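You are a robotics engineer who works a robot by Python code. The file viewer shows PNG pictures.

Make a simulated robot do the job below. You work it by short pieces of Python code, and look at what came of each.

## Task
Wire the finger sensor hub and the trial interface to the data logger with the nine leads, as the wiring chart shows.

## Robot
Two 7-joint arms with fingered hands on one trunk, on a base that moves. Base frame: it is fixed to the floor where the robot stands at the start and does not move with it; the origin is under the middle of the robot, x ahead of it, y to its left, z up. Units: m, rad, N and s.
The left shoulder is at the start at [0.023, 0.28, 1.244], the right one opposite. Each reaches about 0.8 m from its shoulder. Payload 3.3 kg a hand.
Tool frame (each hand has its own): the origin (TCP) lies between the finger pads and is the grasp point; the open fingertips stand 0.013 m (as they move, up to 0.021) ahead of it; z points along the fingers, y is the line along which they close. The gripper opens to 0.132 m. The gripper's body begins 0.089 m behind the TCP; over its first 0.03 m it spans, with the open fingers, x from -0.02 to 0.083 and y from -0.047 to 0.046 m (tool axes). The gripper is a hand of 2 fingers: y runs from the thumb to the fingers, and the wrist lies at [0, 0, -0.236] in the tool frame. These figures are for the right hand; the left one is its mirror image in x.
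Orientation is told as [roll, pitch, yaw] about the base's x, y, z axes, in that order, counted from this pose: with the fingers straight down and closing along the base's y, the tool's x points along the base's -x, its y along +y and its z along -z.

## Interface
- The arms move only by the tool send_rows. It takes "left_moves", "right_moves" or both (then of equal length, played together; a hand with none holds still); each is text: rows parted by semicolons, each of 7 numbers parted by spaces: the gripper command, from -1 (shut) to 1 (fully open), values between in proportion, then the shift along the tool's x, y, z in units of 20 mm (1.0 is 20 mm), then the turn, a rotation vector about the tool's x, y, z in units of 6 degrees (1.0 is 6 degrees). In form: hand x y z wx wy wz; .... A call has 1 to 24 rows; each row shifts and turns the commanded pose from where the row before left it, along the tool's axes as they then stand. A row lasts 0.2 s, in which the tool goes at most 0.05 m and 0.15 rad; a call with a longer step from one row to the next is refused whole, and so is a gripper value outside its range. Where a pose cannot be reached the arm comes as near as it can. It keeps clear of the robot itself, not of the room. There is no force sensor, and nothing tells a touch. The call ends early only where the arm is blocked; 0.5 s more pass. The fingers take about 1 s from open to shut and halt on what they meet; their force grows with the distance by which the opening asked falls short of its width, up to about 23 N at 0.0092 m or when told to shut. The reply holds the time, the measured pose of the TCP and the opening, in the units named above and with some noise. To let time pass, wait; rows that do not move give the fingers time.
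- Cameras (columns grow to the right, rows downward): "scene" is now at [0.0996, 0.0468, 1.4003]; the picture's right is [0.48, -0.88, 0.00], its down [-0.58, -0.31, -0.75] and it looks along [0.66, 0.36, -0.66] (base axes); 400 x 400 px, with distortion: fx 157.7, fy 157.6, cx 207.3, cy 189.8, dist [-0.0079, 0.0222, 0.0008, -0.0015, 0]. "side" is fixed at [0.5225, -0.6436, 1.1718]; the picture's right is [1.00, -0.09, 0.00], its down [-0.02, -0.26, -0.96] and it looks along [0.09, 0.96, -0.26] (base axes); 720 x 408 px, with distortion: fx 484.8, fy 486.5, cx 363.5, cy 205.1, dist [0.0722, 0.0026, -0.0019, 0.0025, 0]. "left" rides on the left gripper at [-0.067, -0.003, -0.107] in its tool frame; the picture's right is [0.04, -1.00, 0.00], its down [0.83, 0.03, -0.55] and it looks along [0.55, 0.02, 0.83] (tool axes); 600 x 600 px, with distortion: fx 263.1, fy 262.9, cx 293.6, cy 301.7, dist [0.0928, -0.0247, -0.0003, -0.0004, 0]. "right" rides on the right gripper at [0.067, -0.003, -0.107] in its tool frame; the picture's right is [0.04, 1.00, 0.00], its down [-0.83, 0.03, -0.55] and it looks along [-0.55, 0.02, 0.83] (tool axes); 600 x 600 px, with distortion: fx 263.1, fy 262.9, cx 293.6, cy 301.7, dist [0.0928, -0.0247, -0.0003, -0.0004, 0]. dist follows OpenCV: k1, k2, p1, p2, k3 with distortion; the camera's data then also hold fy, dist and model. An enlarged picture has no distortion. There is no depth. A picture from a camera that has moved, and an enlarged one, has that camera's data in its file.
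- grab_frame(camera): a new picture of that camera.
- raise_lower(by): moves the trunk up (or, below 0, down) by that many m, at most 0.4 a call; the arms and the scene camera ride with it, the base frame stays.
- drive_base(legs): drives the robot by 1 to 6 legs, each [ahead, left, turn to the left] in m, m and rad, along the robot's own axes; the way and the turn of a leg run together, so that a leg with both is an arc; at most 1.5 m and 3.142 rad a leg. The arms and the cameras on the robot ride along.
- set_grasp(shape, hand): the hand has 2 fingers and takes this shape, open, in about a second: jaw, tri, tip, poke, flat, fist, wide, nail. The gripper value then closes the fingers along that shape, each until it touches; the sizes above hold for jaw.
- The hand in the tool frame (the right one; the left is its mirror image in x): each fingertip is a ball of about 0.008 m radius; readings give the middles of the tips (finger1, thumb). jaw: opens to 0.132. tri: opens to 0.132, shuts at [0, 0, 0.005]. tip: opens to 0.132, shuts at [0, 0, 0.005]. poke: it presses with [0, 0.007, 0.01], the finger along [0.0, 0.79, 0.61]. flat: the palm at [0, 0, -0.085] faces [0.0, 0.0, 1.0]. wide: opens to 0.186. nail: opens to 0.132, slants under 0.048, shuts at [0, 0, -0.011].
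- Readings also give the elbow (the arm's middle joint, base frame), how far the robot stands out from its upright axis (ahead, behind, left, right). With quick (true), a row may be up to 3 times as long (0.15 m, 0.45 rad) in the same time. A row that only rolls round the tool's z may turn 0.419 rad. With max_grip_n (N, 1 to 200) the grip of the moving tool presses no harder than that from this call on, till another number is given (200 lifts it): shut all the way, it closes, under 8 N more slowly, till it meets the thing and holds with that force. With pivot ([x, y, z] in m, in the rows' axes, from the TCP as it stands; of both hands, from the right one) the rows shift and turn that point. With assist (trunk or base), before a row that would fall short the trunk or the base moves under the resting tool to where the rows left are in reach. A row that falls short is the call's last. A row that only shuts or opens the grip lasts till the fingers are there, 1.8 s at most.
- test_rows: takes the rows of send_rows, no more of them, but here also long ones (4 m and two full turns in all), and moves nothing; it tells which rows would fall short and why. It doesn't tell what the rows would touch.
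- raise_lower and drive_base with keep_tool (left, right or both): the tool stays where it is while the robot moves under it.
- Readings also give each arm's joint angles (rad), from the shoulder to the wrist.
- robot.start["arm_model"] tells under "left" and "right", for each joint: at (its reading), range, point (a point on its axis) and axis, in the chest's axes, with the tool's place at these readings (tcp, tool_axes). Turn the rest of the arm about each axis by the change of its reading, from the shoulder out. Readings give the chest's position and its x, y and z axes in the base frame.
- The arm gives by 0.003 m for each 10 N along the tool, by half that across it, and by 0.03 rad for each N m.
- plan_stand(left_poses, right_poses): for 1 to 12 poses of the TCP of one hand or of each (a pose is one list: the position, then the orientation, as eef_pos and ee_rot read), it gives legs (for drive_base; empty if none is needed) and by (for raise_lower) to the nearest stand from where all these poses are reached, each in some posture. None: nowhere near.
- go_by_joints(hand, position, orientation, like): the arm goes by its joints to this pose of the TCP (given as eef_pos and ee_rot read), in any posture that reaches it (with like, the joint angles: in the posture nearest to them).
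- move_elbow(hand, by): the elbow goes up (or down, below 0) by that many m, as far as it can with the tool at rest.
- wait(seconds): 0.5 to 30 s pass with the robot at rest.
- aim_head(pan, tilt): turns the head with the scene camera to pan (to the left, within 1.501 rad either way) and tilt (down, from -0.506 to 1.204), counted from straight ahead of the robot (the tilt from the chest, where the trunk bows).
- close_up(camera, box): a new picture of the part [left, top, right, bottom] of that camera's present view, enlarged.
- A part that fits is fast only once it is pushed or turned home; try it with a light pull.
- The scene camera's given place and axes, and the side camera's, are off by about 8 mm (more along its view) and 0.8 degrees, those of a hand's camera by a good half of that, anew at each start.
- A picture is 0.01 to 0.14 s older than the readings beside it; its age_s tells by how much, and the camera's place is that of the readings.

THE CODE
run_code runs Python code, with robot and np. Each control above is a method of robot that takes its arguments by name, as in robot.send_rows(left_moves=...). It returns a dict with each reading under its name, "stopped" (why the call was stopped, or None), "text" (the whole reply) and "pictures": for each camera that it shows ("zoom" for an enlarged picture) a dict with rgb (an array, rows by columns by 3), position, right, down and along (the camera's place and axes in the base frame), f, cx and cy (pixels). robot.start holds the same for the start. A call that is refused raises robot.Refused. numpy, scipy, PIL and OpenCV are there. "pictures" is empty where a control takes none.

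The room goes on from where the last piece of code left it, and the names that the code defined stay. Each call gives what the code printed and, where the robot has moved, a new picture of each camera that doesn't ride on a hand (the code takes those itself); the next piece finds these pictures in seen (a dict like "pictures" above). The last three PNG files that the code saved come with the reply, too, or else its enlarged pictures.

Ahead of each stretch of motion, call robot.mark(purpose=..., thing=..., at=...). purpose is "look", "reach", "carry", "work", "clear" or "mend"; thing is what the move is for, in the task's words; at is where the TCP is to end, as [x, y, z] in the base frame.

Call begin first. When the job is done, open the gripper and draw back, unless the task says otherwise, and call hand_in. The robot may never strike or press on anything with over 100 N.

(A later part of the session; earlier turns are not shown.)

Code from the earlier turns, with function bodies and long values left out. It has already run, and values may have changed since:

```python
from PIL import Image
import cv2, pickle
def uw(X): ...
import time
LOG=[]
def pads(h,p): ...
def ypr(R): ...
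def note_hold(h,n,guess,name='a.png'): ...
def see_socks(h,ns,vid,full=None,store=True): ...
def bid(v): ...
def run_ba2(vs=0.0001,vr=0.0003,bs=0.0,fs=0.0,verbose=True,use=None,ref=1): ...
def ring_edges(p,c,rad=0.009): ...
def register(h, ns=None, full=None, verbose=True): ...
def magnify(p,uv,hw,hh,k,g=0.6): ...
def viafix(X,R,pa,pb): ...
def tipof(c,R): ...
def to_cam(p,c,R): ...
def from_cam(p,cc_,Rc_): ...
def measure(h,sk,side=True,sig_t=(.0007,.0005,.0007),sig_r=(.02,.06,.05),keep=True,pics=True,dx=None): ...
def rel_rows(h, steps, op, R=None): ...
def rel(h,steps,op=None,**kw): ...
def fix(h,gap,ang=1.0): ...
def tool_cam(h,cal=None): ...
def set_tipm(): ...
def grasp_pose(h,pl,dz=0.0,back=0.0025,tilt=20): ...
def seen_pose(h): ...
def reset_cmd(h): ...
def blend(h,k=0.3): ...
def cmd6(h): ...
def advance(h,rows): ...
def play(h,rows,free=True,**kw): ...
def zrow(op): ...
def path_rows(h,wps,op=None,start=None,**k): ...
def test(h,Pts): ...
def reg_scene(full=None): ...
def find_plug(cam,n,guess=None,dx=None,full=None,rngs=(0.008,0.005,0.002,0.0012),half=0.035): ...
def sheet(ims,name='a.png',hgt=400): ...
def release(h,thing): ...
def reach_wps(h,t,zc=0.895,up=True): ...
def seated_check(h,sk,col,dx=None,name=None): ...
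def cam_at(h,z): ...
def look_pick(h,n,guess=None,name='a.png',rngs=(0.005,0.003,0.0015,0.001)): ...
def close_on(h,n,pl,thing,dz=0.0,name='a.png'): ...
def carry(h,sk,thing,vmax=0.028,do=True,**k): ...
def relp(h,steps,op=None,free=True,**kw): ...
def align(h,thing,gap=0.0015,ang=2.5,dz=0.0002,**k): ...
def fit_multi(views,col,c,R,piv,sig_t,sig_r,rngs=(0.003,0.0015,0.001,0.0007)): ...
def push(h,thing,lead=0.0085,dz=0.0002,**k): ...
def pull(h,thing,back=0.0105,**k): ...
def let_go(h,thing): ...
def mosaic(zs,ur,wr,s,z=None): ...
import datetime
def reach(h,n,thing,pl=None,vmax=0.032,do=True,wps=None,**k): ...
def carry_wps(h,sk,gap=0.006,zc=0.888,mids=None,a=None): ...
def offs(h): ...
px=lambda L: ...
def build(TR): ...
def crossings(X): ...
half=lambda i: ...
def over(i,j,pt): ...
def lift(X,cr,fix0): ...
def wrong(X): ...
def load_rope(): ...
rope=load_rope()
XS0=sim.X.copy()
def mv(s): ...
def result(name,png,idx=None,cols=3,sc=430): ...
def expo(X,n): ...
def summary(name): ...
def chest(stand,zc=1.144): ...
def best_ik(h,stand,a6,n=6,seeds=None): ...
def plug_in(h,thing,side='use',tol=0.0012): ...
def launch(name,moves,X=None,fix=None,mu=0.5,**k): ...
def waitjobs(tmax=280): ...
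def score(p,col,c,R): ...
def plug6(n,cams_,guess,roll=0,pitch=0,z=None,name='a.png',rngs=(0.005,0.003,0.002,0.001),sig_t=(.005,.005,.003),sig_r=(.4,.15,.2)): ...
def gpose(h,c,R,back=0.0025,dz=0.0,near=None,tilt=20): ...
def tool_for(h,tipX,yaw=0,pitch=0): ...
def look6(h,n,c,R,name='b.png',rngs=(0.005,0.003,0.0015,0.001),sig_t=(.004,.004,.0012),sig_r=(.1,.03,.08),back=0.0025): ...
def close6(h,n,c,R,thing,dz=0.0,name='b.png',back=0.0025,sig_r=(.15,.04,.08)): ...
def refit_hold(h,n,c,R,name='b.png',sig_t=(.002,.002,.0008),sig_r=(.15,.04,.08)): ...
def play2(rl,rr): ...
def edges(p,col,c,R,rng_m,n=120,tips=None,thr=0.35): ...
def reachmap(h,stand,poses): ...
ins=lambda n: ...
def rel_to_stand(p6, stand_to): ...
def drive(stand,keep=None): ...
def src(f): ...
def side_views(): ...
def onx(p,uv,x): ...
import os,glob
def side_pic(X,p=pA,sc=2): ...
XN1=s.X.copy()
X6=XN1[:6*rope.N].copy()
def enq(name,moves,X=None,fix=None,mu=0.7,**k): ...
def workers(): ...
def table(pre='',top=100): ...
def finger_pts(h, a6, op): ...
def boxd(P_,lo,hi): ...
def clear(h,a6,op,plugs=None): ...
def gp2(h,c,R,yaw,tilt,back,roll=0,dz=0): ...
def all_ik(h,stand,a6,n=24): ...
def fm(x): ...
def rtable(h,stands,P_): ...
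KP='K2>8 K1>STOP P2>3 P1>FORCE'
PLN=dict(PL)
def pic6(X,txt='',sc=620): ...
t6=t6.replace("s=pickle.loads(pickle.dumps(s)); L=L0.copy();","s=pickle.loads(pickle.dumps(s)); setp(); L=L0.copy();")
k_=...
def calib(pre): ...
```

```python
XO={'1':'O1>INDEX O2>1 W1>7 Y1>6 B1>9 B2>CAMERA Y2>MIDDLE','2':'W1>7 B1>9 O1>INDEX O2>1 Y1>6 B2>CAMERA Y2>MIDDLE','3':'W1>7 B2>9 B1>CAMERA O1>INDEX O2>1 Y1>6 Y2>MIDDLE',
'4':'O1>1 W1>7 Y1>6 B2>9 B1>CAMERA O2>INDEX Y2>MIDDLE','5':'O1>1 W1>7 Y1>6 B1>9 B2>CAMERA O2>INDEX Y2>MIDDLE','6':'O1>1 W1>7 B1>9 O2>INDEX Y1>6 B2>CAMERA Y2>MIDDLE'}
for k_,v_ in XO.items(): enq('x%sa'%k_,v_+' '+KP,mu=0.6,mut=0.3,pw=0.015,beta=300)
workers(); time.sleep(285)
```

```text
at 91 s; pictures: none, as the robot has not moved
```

```python
time.sleep(60); table('x')
def strip(names,png,idx,sc=420):
    rows_=[]
    for n in names:
        o=pickle.load(open('q/%s.out'%n,'rb'))['out']; rows_.append(np.hstack([pic6(o[i]['X'],n+' '+'>'.join(map(str,o[i]['mv'][:2]))[:20],sc)[:int(sc*0.52),int(sc*0.15):] for i in idx]))
    Image.fromarray(np.vstack(rows_)).save(png)
ns_=[f[2:-4] for f in sorted(glob.glob('q/x*.out'))]; strip(ns_,'a.png',[0,2,4,5],440); strip(ns_,'b.png',[6,8,10],560)
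```

```text
x4a spare 120 t0 0.2 B | O1>1:0.5 W1>7[f]:0.2 Y1>6:1.1 B2>9:0.5 B1>CAM[fz]:2.1 O2>IND:2.3 Y2>MID:8.3 K2>8[f]:6.0 K1>STO[f]:15.9 P2>3[f]:8.0 P1>FOR:1.7
x3a spare 120 t0 0.8  | W1>7[f]:0.3 B2>9:0.6 B1>CAM[fz]:1.1 O1>IND[Of]:1.9 O2>1:0.7 Y1>6[O]:2.3 Y2>MID[f]:12.1 K2>8[Of]:3.8 K1>STO[f]:18.7 P2>3[f]:12.7 P1>FOR[Ofz]:12.5
x2a spare 120 t0 0.5  | W1>7[f]:0.3 B1>9[f]:0.7 O1>IND:1.4 O2>1:0.5 Y1>6[f]:0.1 B2>CAM:3.6 Y2>MID:12.7 K2>8[f]:7.7 K1>STO[f]:12.1 P2>3:0.3 P1>FOR:0.3
x1a spare 120 t0 0.2 OYB | O1>IND:0.7 O2>1:0.2 W1>7[f]:0.7 Y1>6:0.3 B1>9[f]:1.4 B2>CAM:2.8 Y2>MID:12.4 K2>8[Of]:10.8 K1>STO[f]:11.9 P2>3[f]:1.2 P1>FOR:0.9
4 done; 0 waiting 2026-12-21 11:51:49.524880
at 91 s; pictures: a.png, b.png
```

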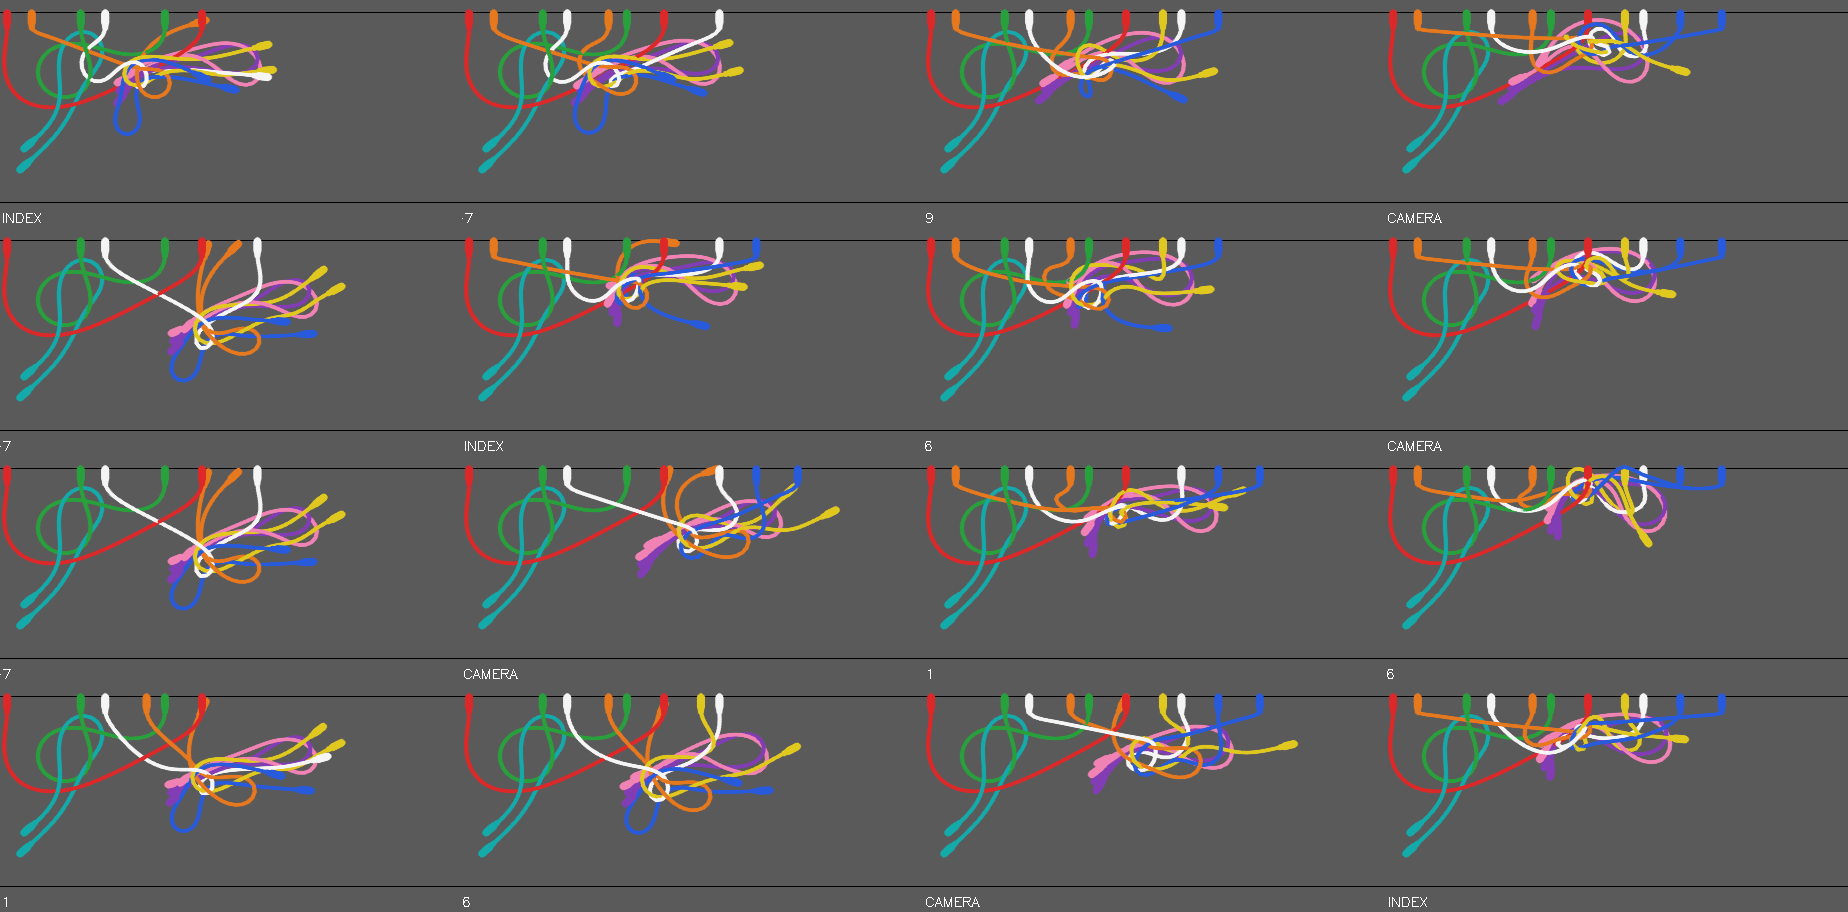

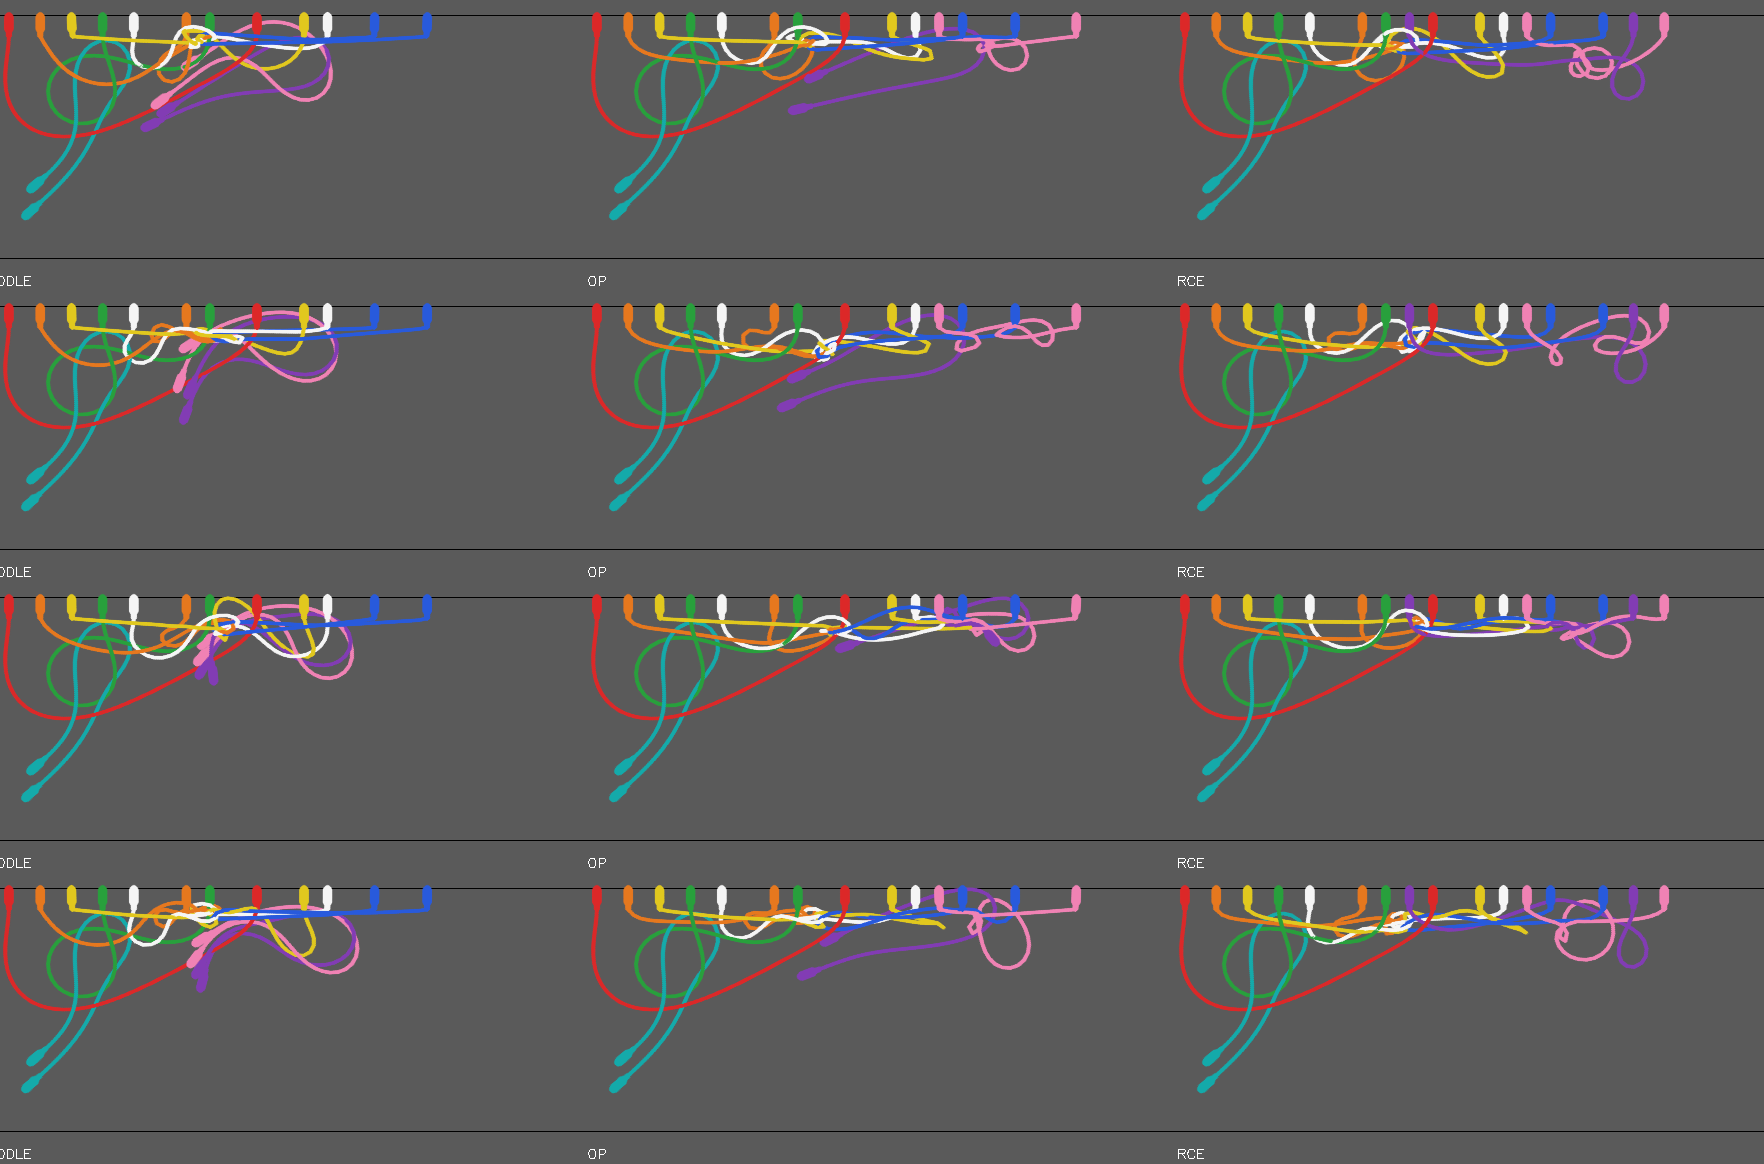

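```python
Yn=X6[rope.N:2*rope.N]; iU=int(Yn[:,1].argmax()); print(iU,Yn[iU])
pY=('Y',iU,[(0.70,0.13,0.045),(0.64,0.46,0.07),(0.64,0.46,0.01)])
kd=dict(mu=0.6,mut=0.3,pw=0.015,beta=300)
enq('y1',mv('W1>7')+[pY]+mv('O1>INDEX O2>1 B1>9 B2>CAMERA Y1>6 Y2>MIDDLE '+KP),**kd)
enq('y2',mv('W1>7 B2>CAMERA B1>9 Y2>MIDDLE O1>INDEX O2>1 Y1>6 '+KP),**kd)
enq('y3',mv('O1>1 W1>7 Y1>6 B2>CAMERA B1>9 Y2>MIDDLE O2>INDEX '+KP),**kd)
enq('y4',mv('O1>INDEX Y1>MIDDLE B1>CAMERA Y2>6 W1>7 B2>9 O2>1 '+KP),**kd)
enq('y5',mv('O1>1 W1>7 Y1>6 Y2>MIDDLE O2>INDEX B2>9 B1>CAMERA '+KP),**kd)
enq('y6',mv('O1>1 W1>7 Y2>6 Y1>MIDDLE B2>9 B1>CAMERA O2>INDEX '+KP),**kd)
workers(); time.sleep(285)
```

```text
24 [0.714  0.0808 0.0138]
at 91 s; pictures: none, as the robot has not moved
```

```python
workers(); time.sleep(290)
```

```text
at 91 s; pictures: none, as the robot has not moved
```

```python
def table(pre='',top=100):
    R_=[]
    for f in sorted(glob.glob('q/%s*.out'%pre)):
        o=pickle.load(open(f,'rb')); m=o['margin']
        R_.append((m[0],'%s spare %3.0f %s | '%(f[2:-4],m[0],''.join(k for k,t in zip('OYWBKP',m[2]) if t>0.4))+' '.join('%s>%s%s:%.1f'%(x['mv'][0],x['mv'][1][:3] if isinstance(x['mv'][1],str) else 'pull','['+x['ex']+']' if x['ex'] else '',x['peak']['OYWBKP'.index(x['mv'][0][0])]) for x in o['out'])))
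    for r_ in R_[:top]: print(r_[1])
    print(len(R_),'done;',len(glob.glob('q/*.job')),'waiting',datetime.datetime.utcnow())
time.sleep(30); table('x'); table('y')
ns_=[f[2:-4] for f in sorted(glob.glob('q/y*.out'))]; strip(ns_,'a.png',[1,3,5,7],440)
```

```text
x1a spare 120 OYB | O1>IND:0.7 O2>1:0.2 W1>7[f]:0.7 Y1>6:0.3 B1>9[f]:1.4 B2>CAM:2.8 Y2>MID:12.4 K2>8[Of]:1.5 K1>STO[f]:11.9 P2>3[f]:0.9 P1>FOR:0.3
x2a spare 120  | W1>7[f]:0.3 B1>9[f]:0.7 O1>IND:1.4 O2>1:0.5 Y1>6[f]:0.1 B2>CAM:3.6 Y2>MID:12.7 K2>8[f]:1.4 K1>STO[f]:12.1 P2>3:0.1 P1>FOR:0.2
x3a spare 120  | W1>7[f]:0.3 B2>9:0.6 B1>CAM[fz]:1.1 O1>IND[Of]:1.9 O2>1:0.7 Y1>6[O]:1.4 Y2>MID[f]:12.1 K2>8[Of]:1.2 K1>STO[f]:18.7 P2>3[f]:1.5 P1>FOR[Ofz]:12.5
x4a spare 120 B | O1>1:0.5 W1>7[f]:0.2 Y1>6:1.1 B2>9:0.5 B1>CAM[fz]:2.1 O2>IND:2.3 Y2>MID:8.3 K2>8[f]:0.9 K1>STO[f]:15.9 P2>3[f]:1.7 P1>FOR:0.2
x5a spare 120 OYB | O1>1:0.5 W1>7[f]:0.2 Y1>6:1.1 B1>9[f]:0.9 B2>CAM:0.7 O2>IND:2.0 Y2>MID[Of]:8.6 K2>8[f]:1.8 K1>STO[f]:11.1 P2>3[f]:0.5 P1>FOR:0.1
x6a spare 120  | O1>1:0.5 W1>7[f]:0.2 B1>9[f]:0.8 O2>IND:1.1 Y1>6[f]:0.1 B2>CAM:2.3 Y2>MID:9.9 K2>8[Of]:1.8 K1>STO[Of]:13.4 P2>3:0.2 P1>FOR:0.2
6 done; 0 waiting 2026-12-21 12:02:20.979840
y1 spare  65 OK | W1>7[f]:0.3 Y>pull:1.4 O1>IND:0.9 O2>1[f]:0.2 B1>9[f]:1.4 B2>CAM:6.8 Y1>6[Of]:0.5 Y2>MID[Of]:1.3 K2>8[Of]:2.9 K1>STO[Ofz]:6.7 P2>3:0.2 P1>FOR[Of]:10.1
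y2 spare 100 OYB | W1>7[f]:0.3 B2>CAM:0.8 B1>9[Of]:0.8 Y2>MID:11.9 O1>IND[Of]:12.5 O2>1[fz]:6.1 Y1>6[f]:2.1 K2>8[f]:2.3 K1>STO[f]:11.9 P2>3:0.1 P1>FOR:0.8
y3 spare 120 OYB | O1>1:0.5 W1>7[f]:0.2 Y1>6:1.1 B2>CAM:0.8 B1>9[Of]:1.4 Y2>MID:10.9 O2>IND:5.8 K2>8[f]:1.8 K1>STO[f]:12.1 P2>3:0.2 P1>FOR:0.2
y4 spare 100 OK | O1>IND:0.7 Y1>MID:0.7 B1>CAM[f]:2.7 Y2>6:0.3 W1>7:0.5 B2>9:4.8 O2>1[f]:2.6 K2>8[Of]:8.1 K1>STO[Ofz]:12.9 P2>3[Of]:0.1 P1>FOR:1.8
y5 spare 120 OYB | O1>1:0.5 W1>7[f]:0.2 Y1>6:1.1 Y2>MID:0.9 O2>IND:0.8 B2>9[f]:7.7 B1>CAM[fz]:5.8 K2>8[Of]:0.5 K1>STO[f]:13.4 P2>3[f]:0.2 P1>FOR:0.2
y6 spare 120  | O1>1:0.5 W1>7[f]:0.2 Y2>6:0.2 Y1>MID:12.0 B2>9:2.0 B1>CAM[f]:2.1 O2>IND[f]:2.9 K2>8:3.0 K1>STO[fz]:13.2 P2>3[f]:0.2 P1>FOR:1.1
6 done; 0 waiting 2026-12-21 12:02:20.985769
at 91 s; pictures: a.png
```

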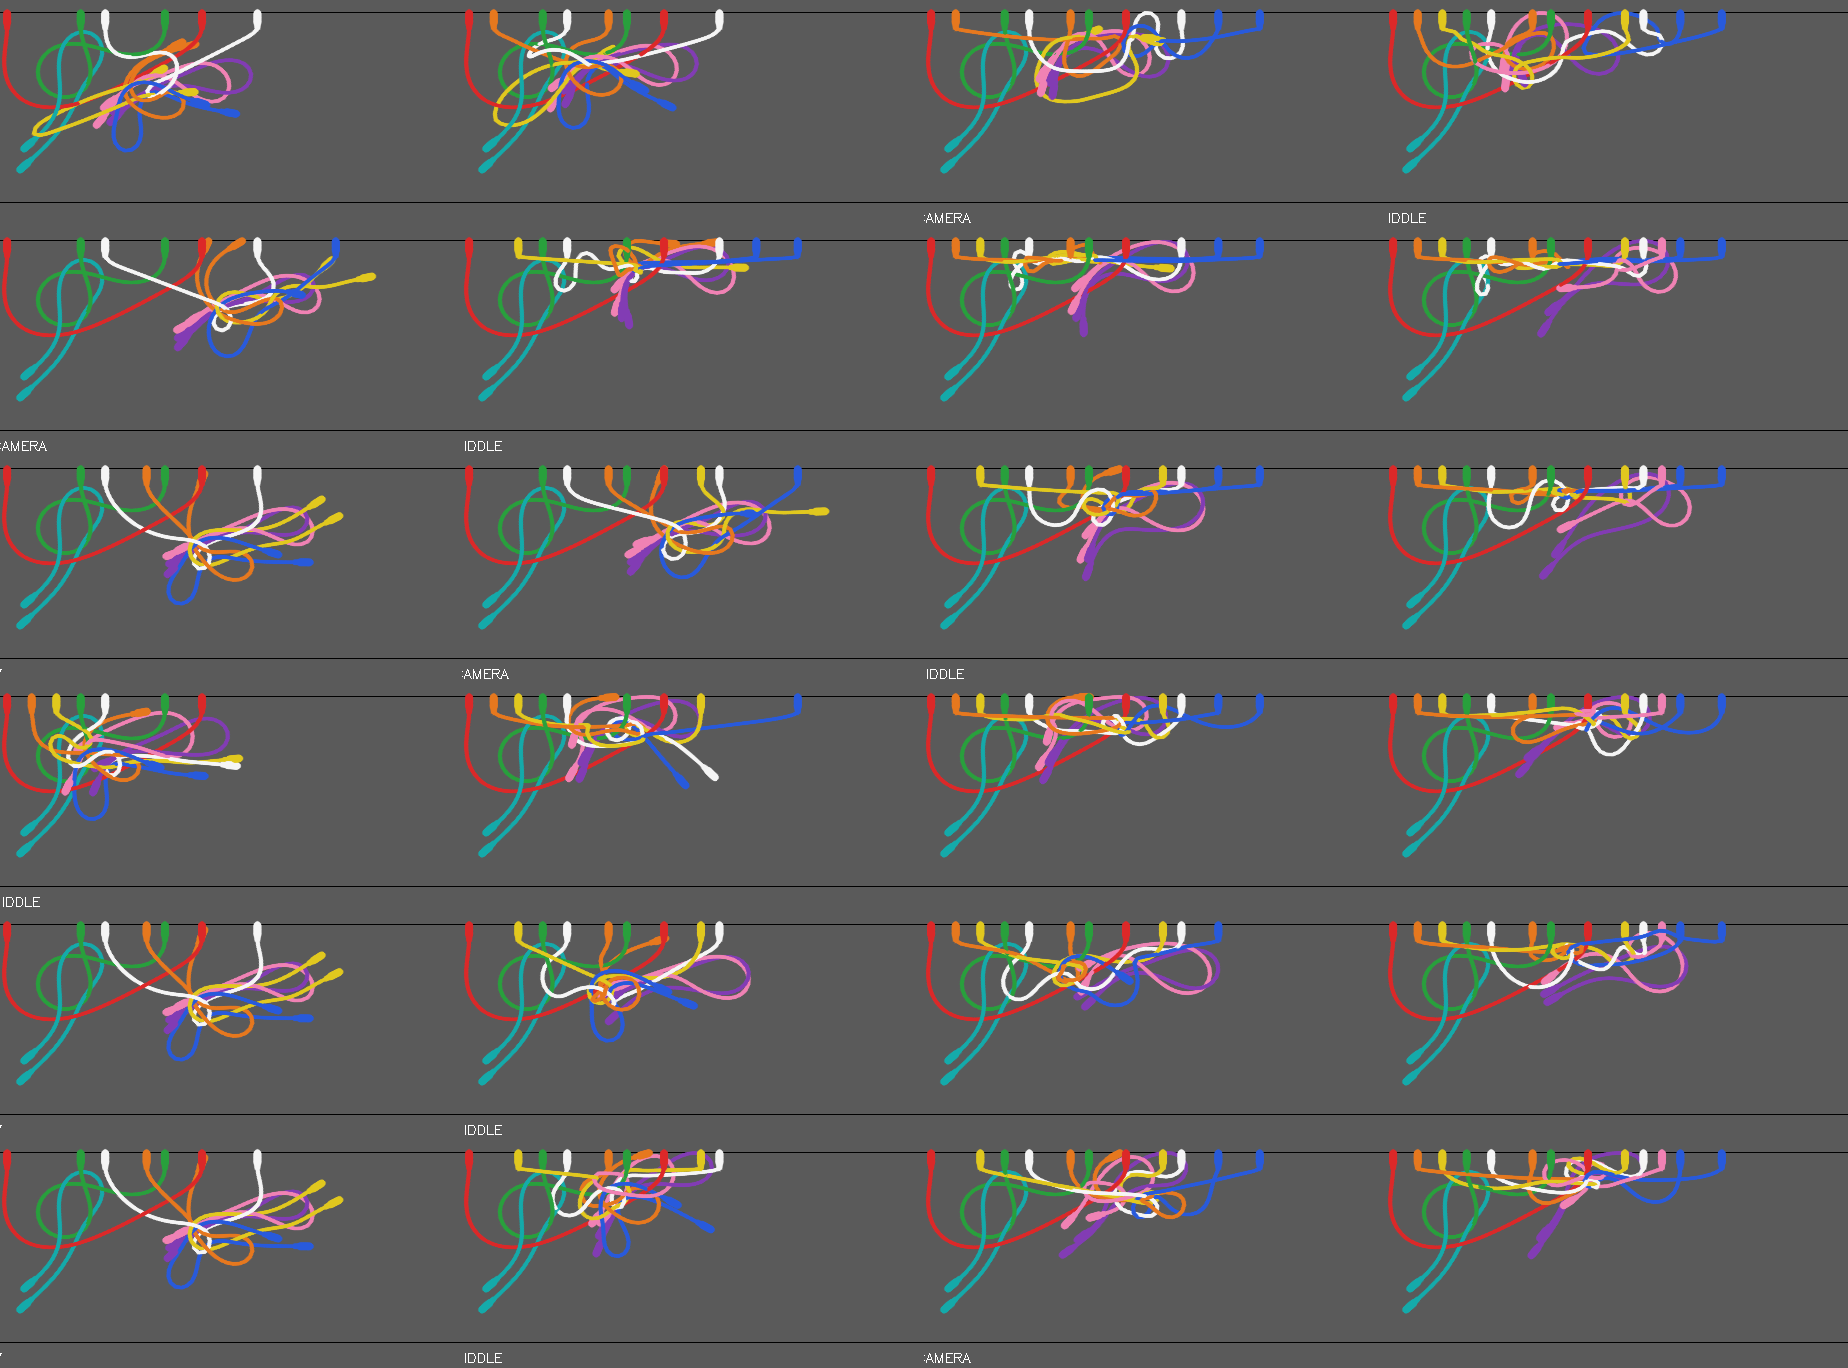

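```python
On=X6[:rope.N]; iO=26; print(On[20:32].round(3))
KL='K1>STOP K2>8 P1>FORCE P2>3'
pY2=('Y',24,[(0.70,0.10,0.05),(0.66,0.30,0.08),(0.64,0.56,0.08),(0.64,0.56,0.02)])
pO=('O',iO,[(0.68,-0.04,0.05),(0.53,-0.33,0.07),(0.53,-0.33,0.01)])
y2f=('Y2','MIDDLE',[(0.72,-0.36),(0.68,-0.1),(0.74,0.2)])
enq('z1',mv('W1>7 B2>CAMERA B1>9')+[pY2]+mv('O1>INDEX O2>1 Y1>6 Y2>MIDDLE '+KL),**kd)
enq('z2',mv('W1>7')+[pO]+mv('Y1>6 Y2>MIDDLE B1>9 B2>CAMERA O1>1 O2>INDEX '+KL),**kd)
enq('z3',mv('O1>1 W1>7 Y1>6 B2>CAMERA B1>9')+[y2f]+mv('O2>INDEX '+KL),**kd)
enq('z4',mv('O1>1 W1>7 Y1>6')+[y2f]+mv('B2>CAMERA B1>9 O2>INDEX '+KL),**kd)
workers(); time.sleep(285)
```

```text
[[ 0.714 -0.004  0.007]
 [ 0.719 -0.018  0.004]
 [ 0.722 -0.032  0.002]
 [ 0.721 -0.046  0.002]
 [ 0.716 -0.06   0.004]
 [ 0.705 -0.069  0.006]
 [ 0.69  -0.07   0.006]
 [ 0.677 -0.064  0.005]
 [ 0.669 -0.053  0.004]
 [ 0.665 -0.039  0.003]
 [ 0.665 -0.024  0.003]
 [ 0.669 -0.01   0.005]]
at 91 s; pictures: none, as the robot has not moved
```

```python
t0=time.time()
while len(glob.glob('q/z*.out'))<4 and time.time()-t0<280: time.sleep(3)
table('z'); ns_=[f[2:-4] for f in sorted(glob.glob('q/z*.out'))]; strip(ns_,'a.png',[1,3,5],600); strip(ns_,'b.png',[6,7,-1],600)
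```

```text
z1 spare 120  | W1>7[f]:0.3 B2>CAM:0.8 B1>9[Of]:0.8 Y>pull:2.1 O1>IND:2.7 O2>1:0.7 Y1>6[f]:0.1 Y2>MID[Of]:0.1 K1>STO[f]:0.3 K2>8:0.2 P1>FOR:0.2 P2>3:0.2
z2 spare 120  | W1>7[f]:0.3 O>pull:2.0 Y1>6:0.4 Y2>MID:0.9 B1>9[f]:2.2 B2>CAM[f]:5.1 O1>1[fz]:2.1 O2>IND[fz]:0.4 K1>STO[f]:10.6 K2>8[Of]:0.1 P1>FOR:0.1 P2>3[f]:0.5
z3 spare 120  | O1>1:0.5 W1>7[f]:0.2 Y1>6:1.1 B2>CAM:0.8 B1>9[Of]:1.4 Y2>MID:12.7 O2>IND:12.3 K1>STO[f]:11.6 K2>8:0.1 P1>FOR:0.3 P2>3:0.2
z4 spare 120 OWB | O1>1:0.5 W1>7[f]:0.2 Y1>6:1.1 Y2>MID:1.4 B2>CAM:5.1 B1>9[fz]:10.0 O2>IND[Of]:4.7 K1>STO[f]:11.6 K2>8[Of]:0.1 P1>FOR:0.1 P2>3[f]:0.1
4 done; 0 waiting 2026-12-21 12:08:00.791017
at 91 s; pictures: a.png, b.png
```

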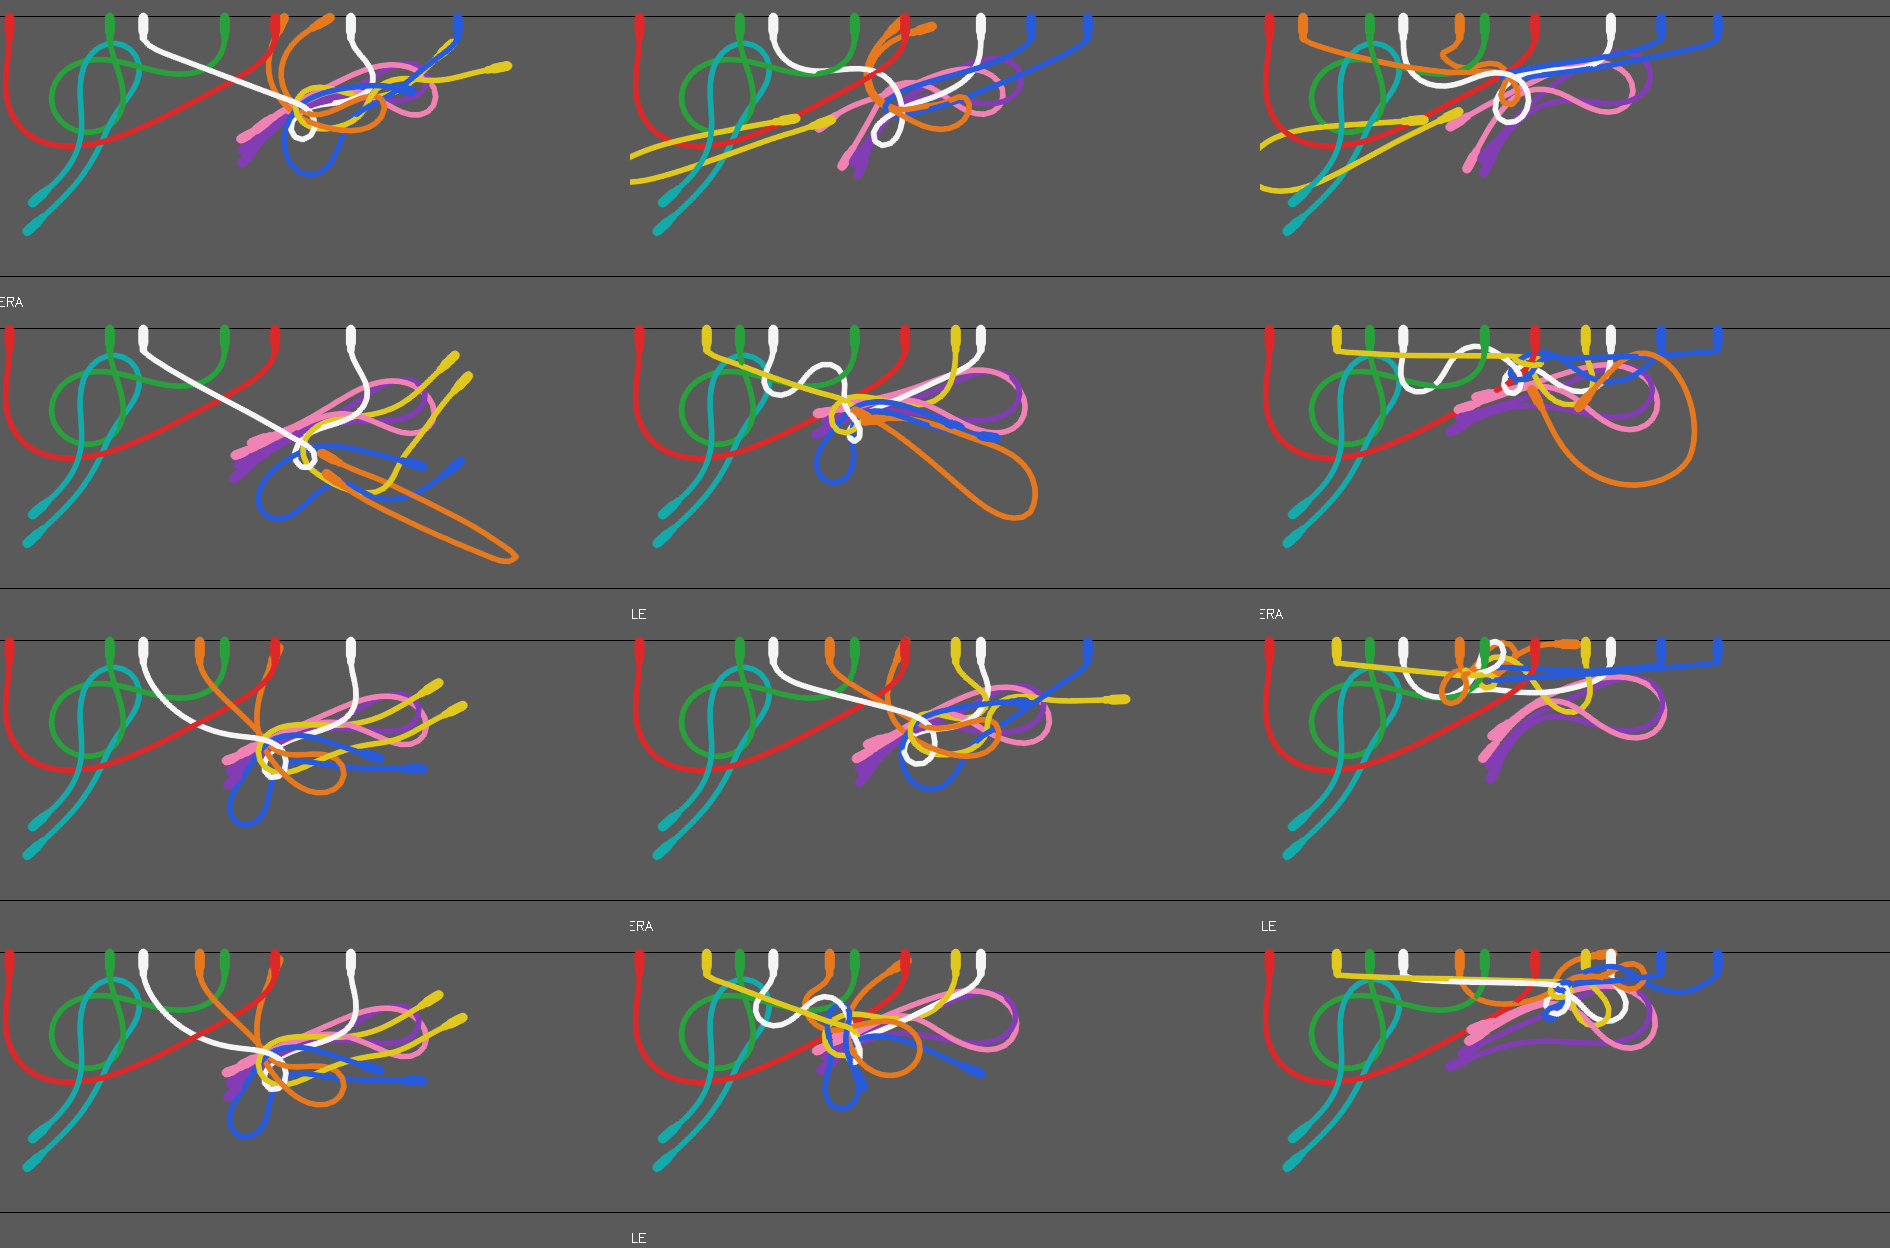

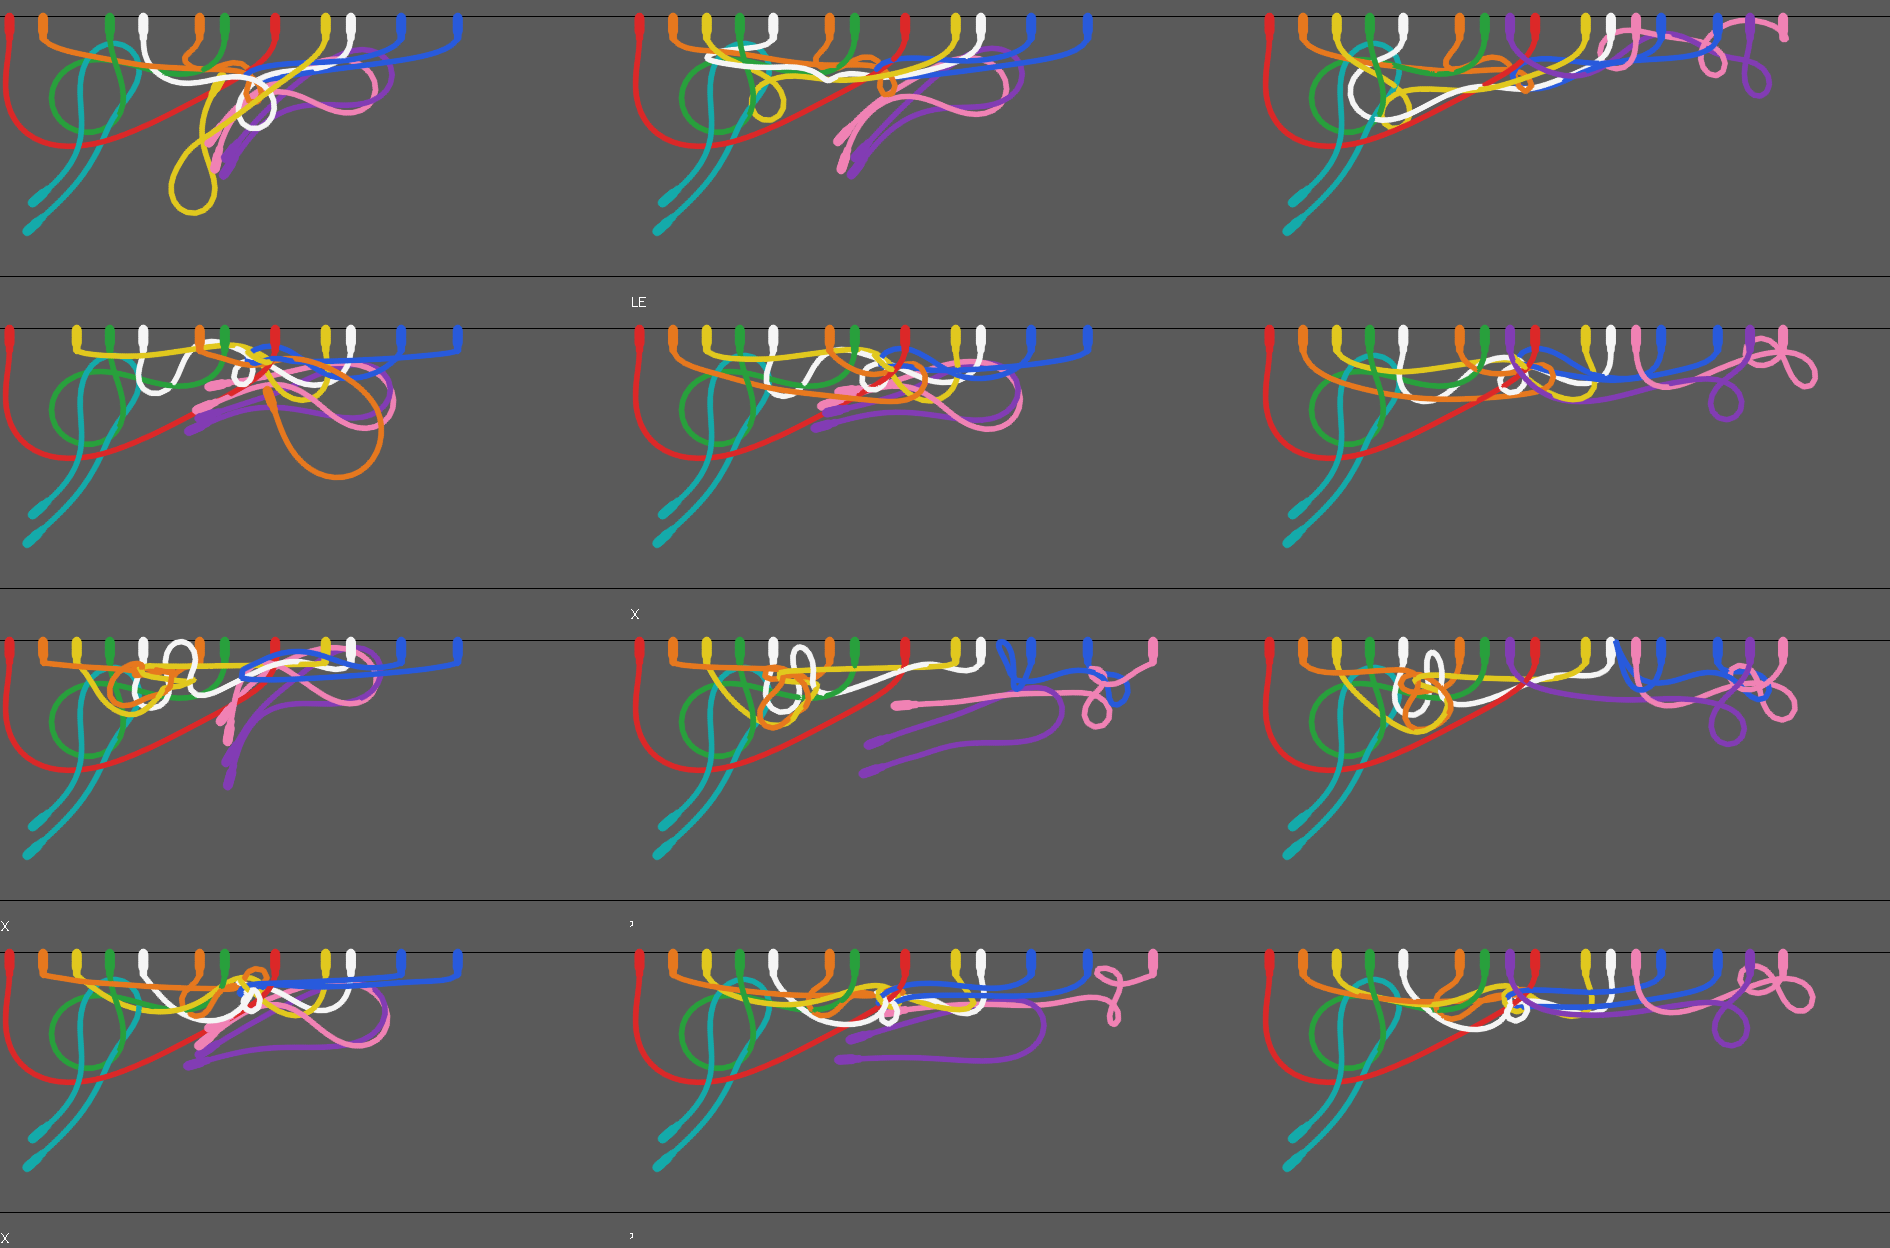

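```python
pY3=('Y',24,[(0.71,0.08,0.05),(0.68,0.26,0.12),(0.64,0.45,0.22),(0.58,0.35,0.34),(0.57,0.0,0.33),(0.57,0.3,0.02)])
kl=dict(mu=0.8,mut=0.4,pw=0.02,beta=30)
VO={'1':('W1>7 B1>9','O1>INDEX O2>1 B2>CAMERA'),'2':('W1>7 B1>9 B2>CAMERA','O1>INDEX O2>1'),'3':('W1>7 B2>9 B1>CAMERA','O1>INDEX O2>1'),'4':('O1>1 W1>7 B1>9 B2>CAMERA','O2>INDEX')}
for k_,(a_,b__) in VO.items():
    enq('v%sa'%k_,mv(a_)+[pY3]+mv(b__),**kd); enq('v%sb'%k_,mv(a_)+[pY3]+mv(b__),**kl)
workers(); time.sleep(290)
```

```text
at 91 s; pictures: none, as the robot has not moved
```

```python
t0=time.time()
while len(glob.glob('q/v*.out'))<8 and time.time()-t0<280: time.sleep(3)
table('v'); rows_=[]
for f in sorted(glob.glob('q/v*.out')):
    o=pickle.load(open(f,'rb'))['out']; k=[i for i,x in enumerate(o) if x['mv'][0]=='Y'][0]
    rows_.append(np.hstack([pic6(o[i]['X'],' '*22+f[2:-4]+' '+str(o[i]['mv'][0]),620)[:300,90:] for i in (k-1,k,-1)]))
Image.fromarray(np.vstack(rows_[:4])).save('a.png'); Image.fromarray(np.vstack(rows_[4:])).save('b.png')
```

```text
v1a spare 120  | W1>7[f]:0.3 B1>9[f]:0.7 Y>pull:2.0 O1>IND:0.4 O2>1:0.2 B2>CAM:1.9
v1b spare 120  | W1>7[f]:0.1 B1>9[f]:0.3 Y>pull:2.2 O1>IND:0.3 O2>1:0.2 B2>CAM:0.5
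v2a spare 120  | W1>7[f]:0.3 B1>9[f]:0.7 B2>CAM:0.7 Y>pull:2.4 O1>IND:1.5 O2>1:0.6
v2b spare 120  | W1>7[f]:0.1 B1>9[f]:0.3 B2>CAM:0.3 Y>pull:2.7 O1>IND:0.3 O2>1:0.2
v3a spare 120  | W1>7[f]:0.3 B2>9:0.6 B1>CAM[fz]:1.1 Y>pull:3.3 O1>IND:1.4 O2>1:0.8
v3b spare 120  | W1>7[f]:0.1 B2>9:0.3 B1>CAM[f]:0.5 Y>pull:3.4 O1>IND:6.3 O2>1[Of]:4.5
v4a spare 120  | O1>1:0.5 W1>7[f]:0.2 B1>9[f]:0.8 B2>CAM:0.8 Y>pull:2.3 O2>IND:2.5
v4b spare 120  | O1>1:0.5 W1>7[f]:0.1 B1>9[f]:0.5 B2>CAM:0.3 Y>pull:2.5 O2>IND:0.6
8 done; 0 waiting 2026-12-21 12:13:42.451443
at 91 s; pictures: a.png, b.png
```

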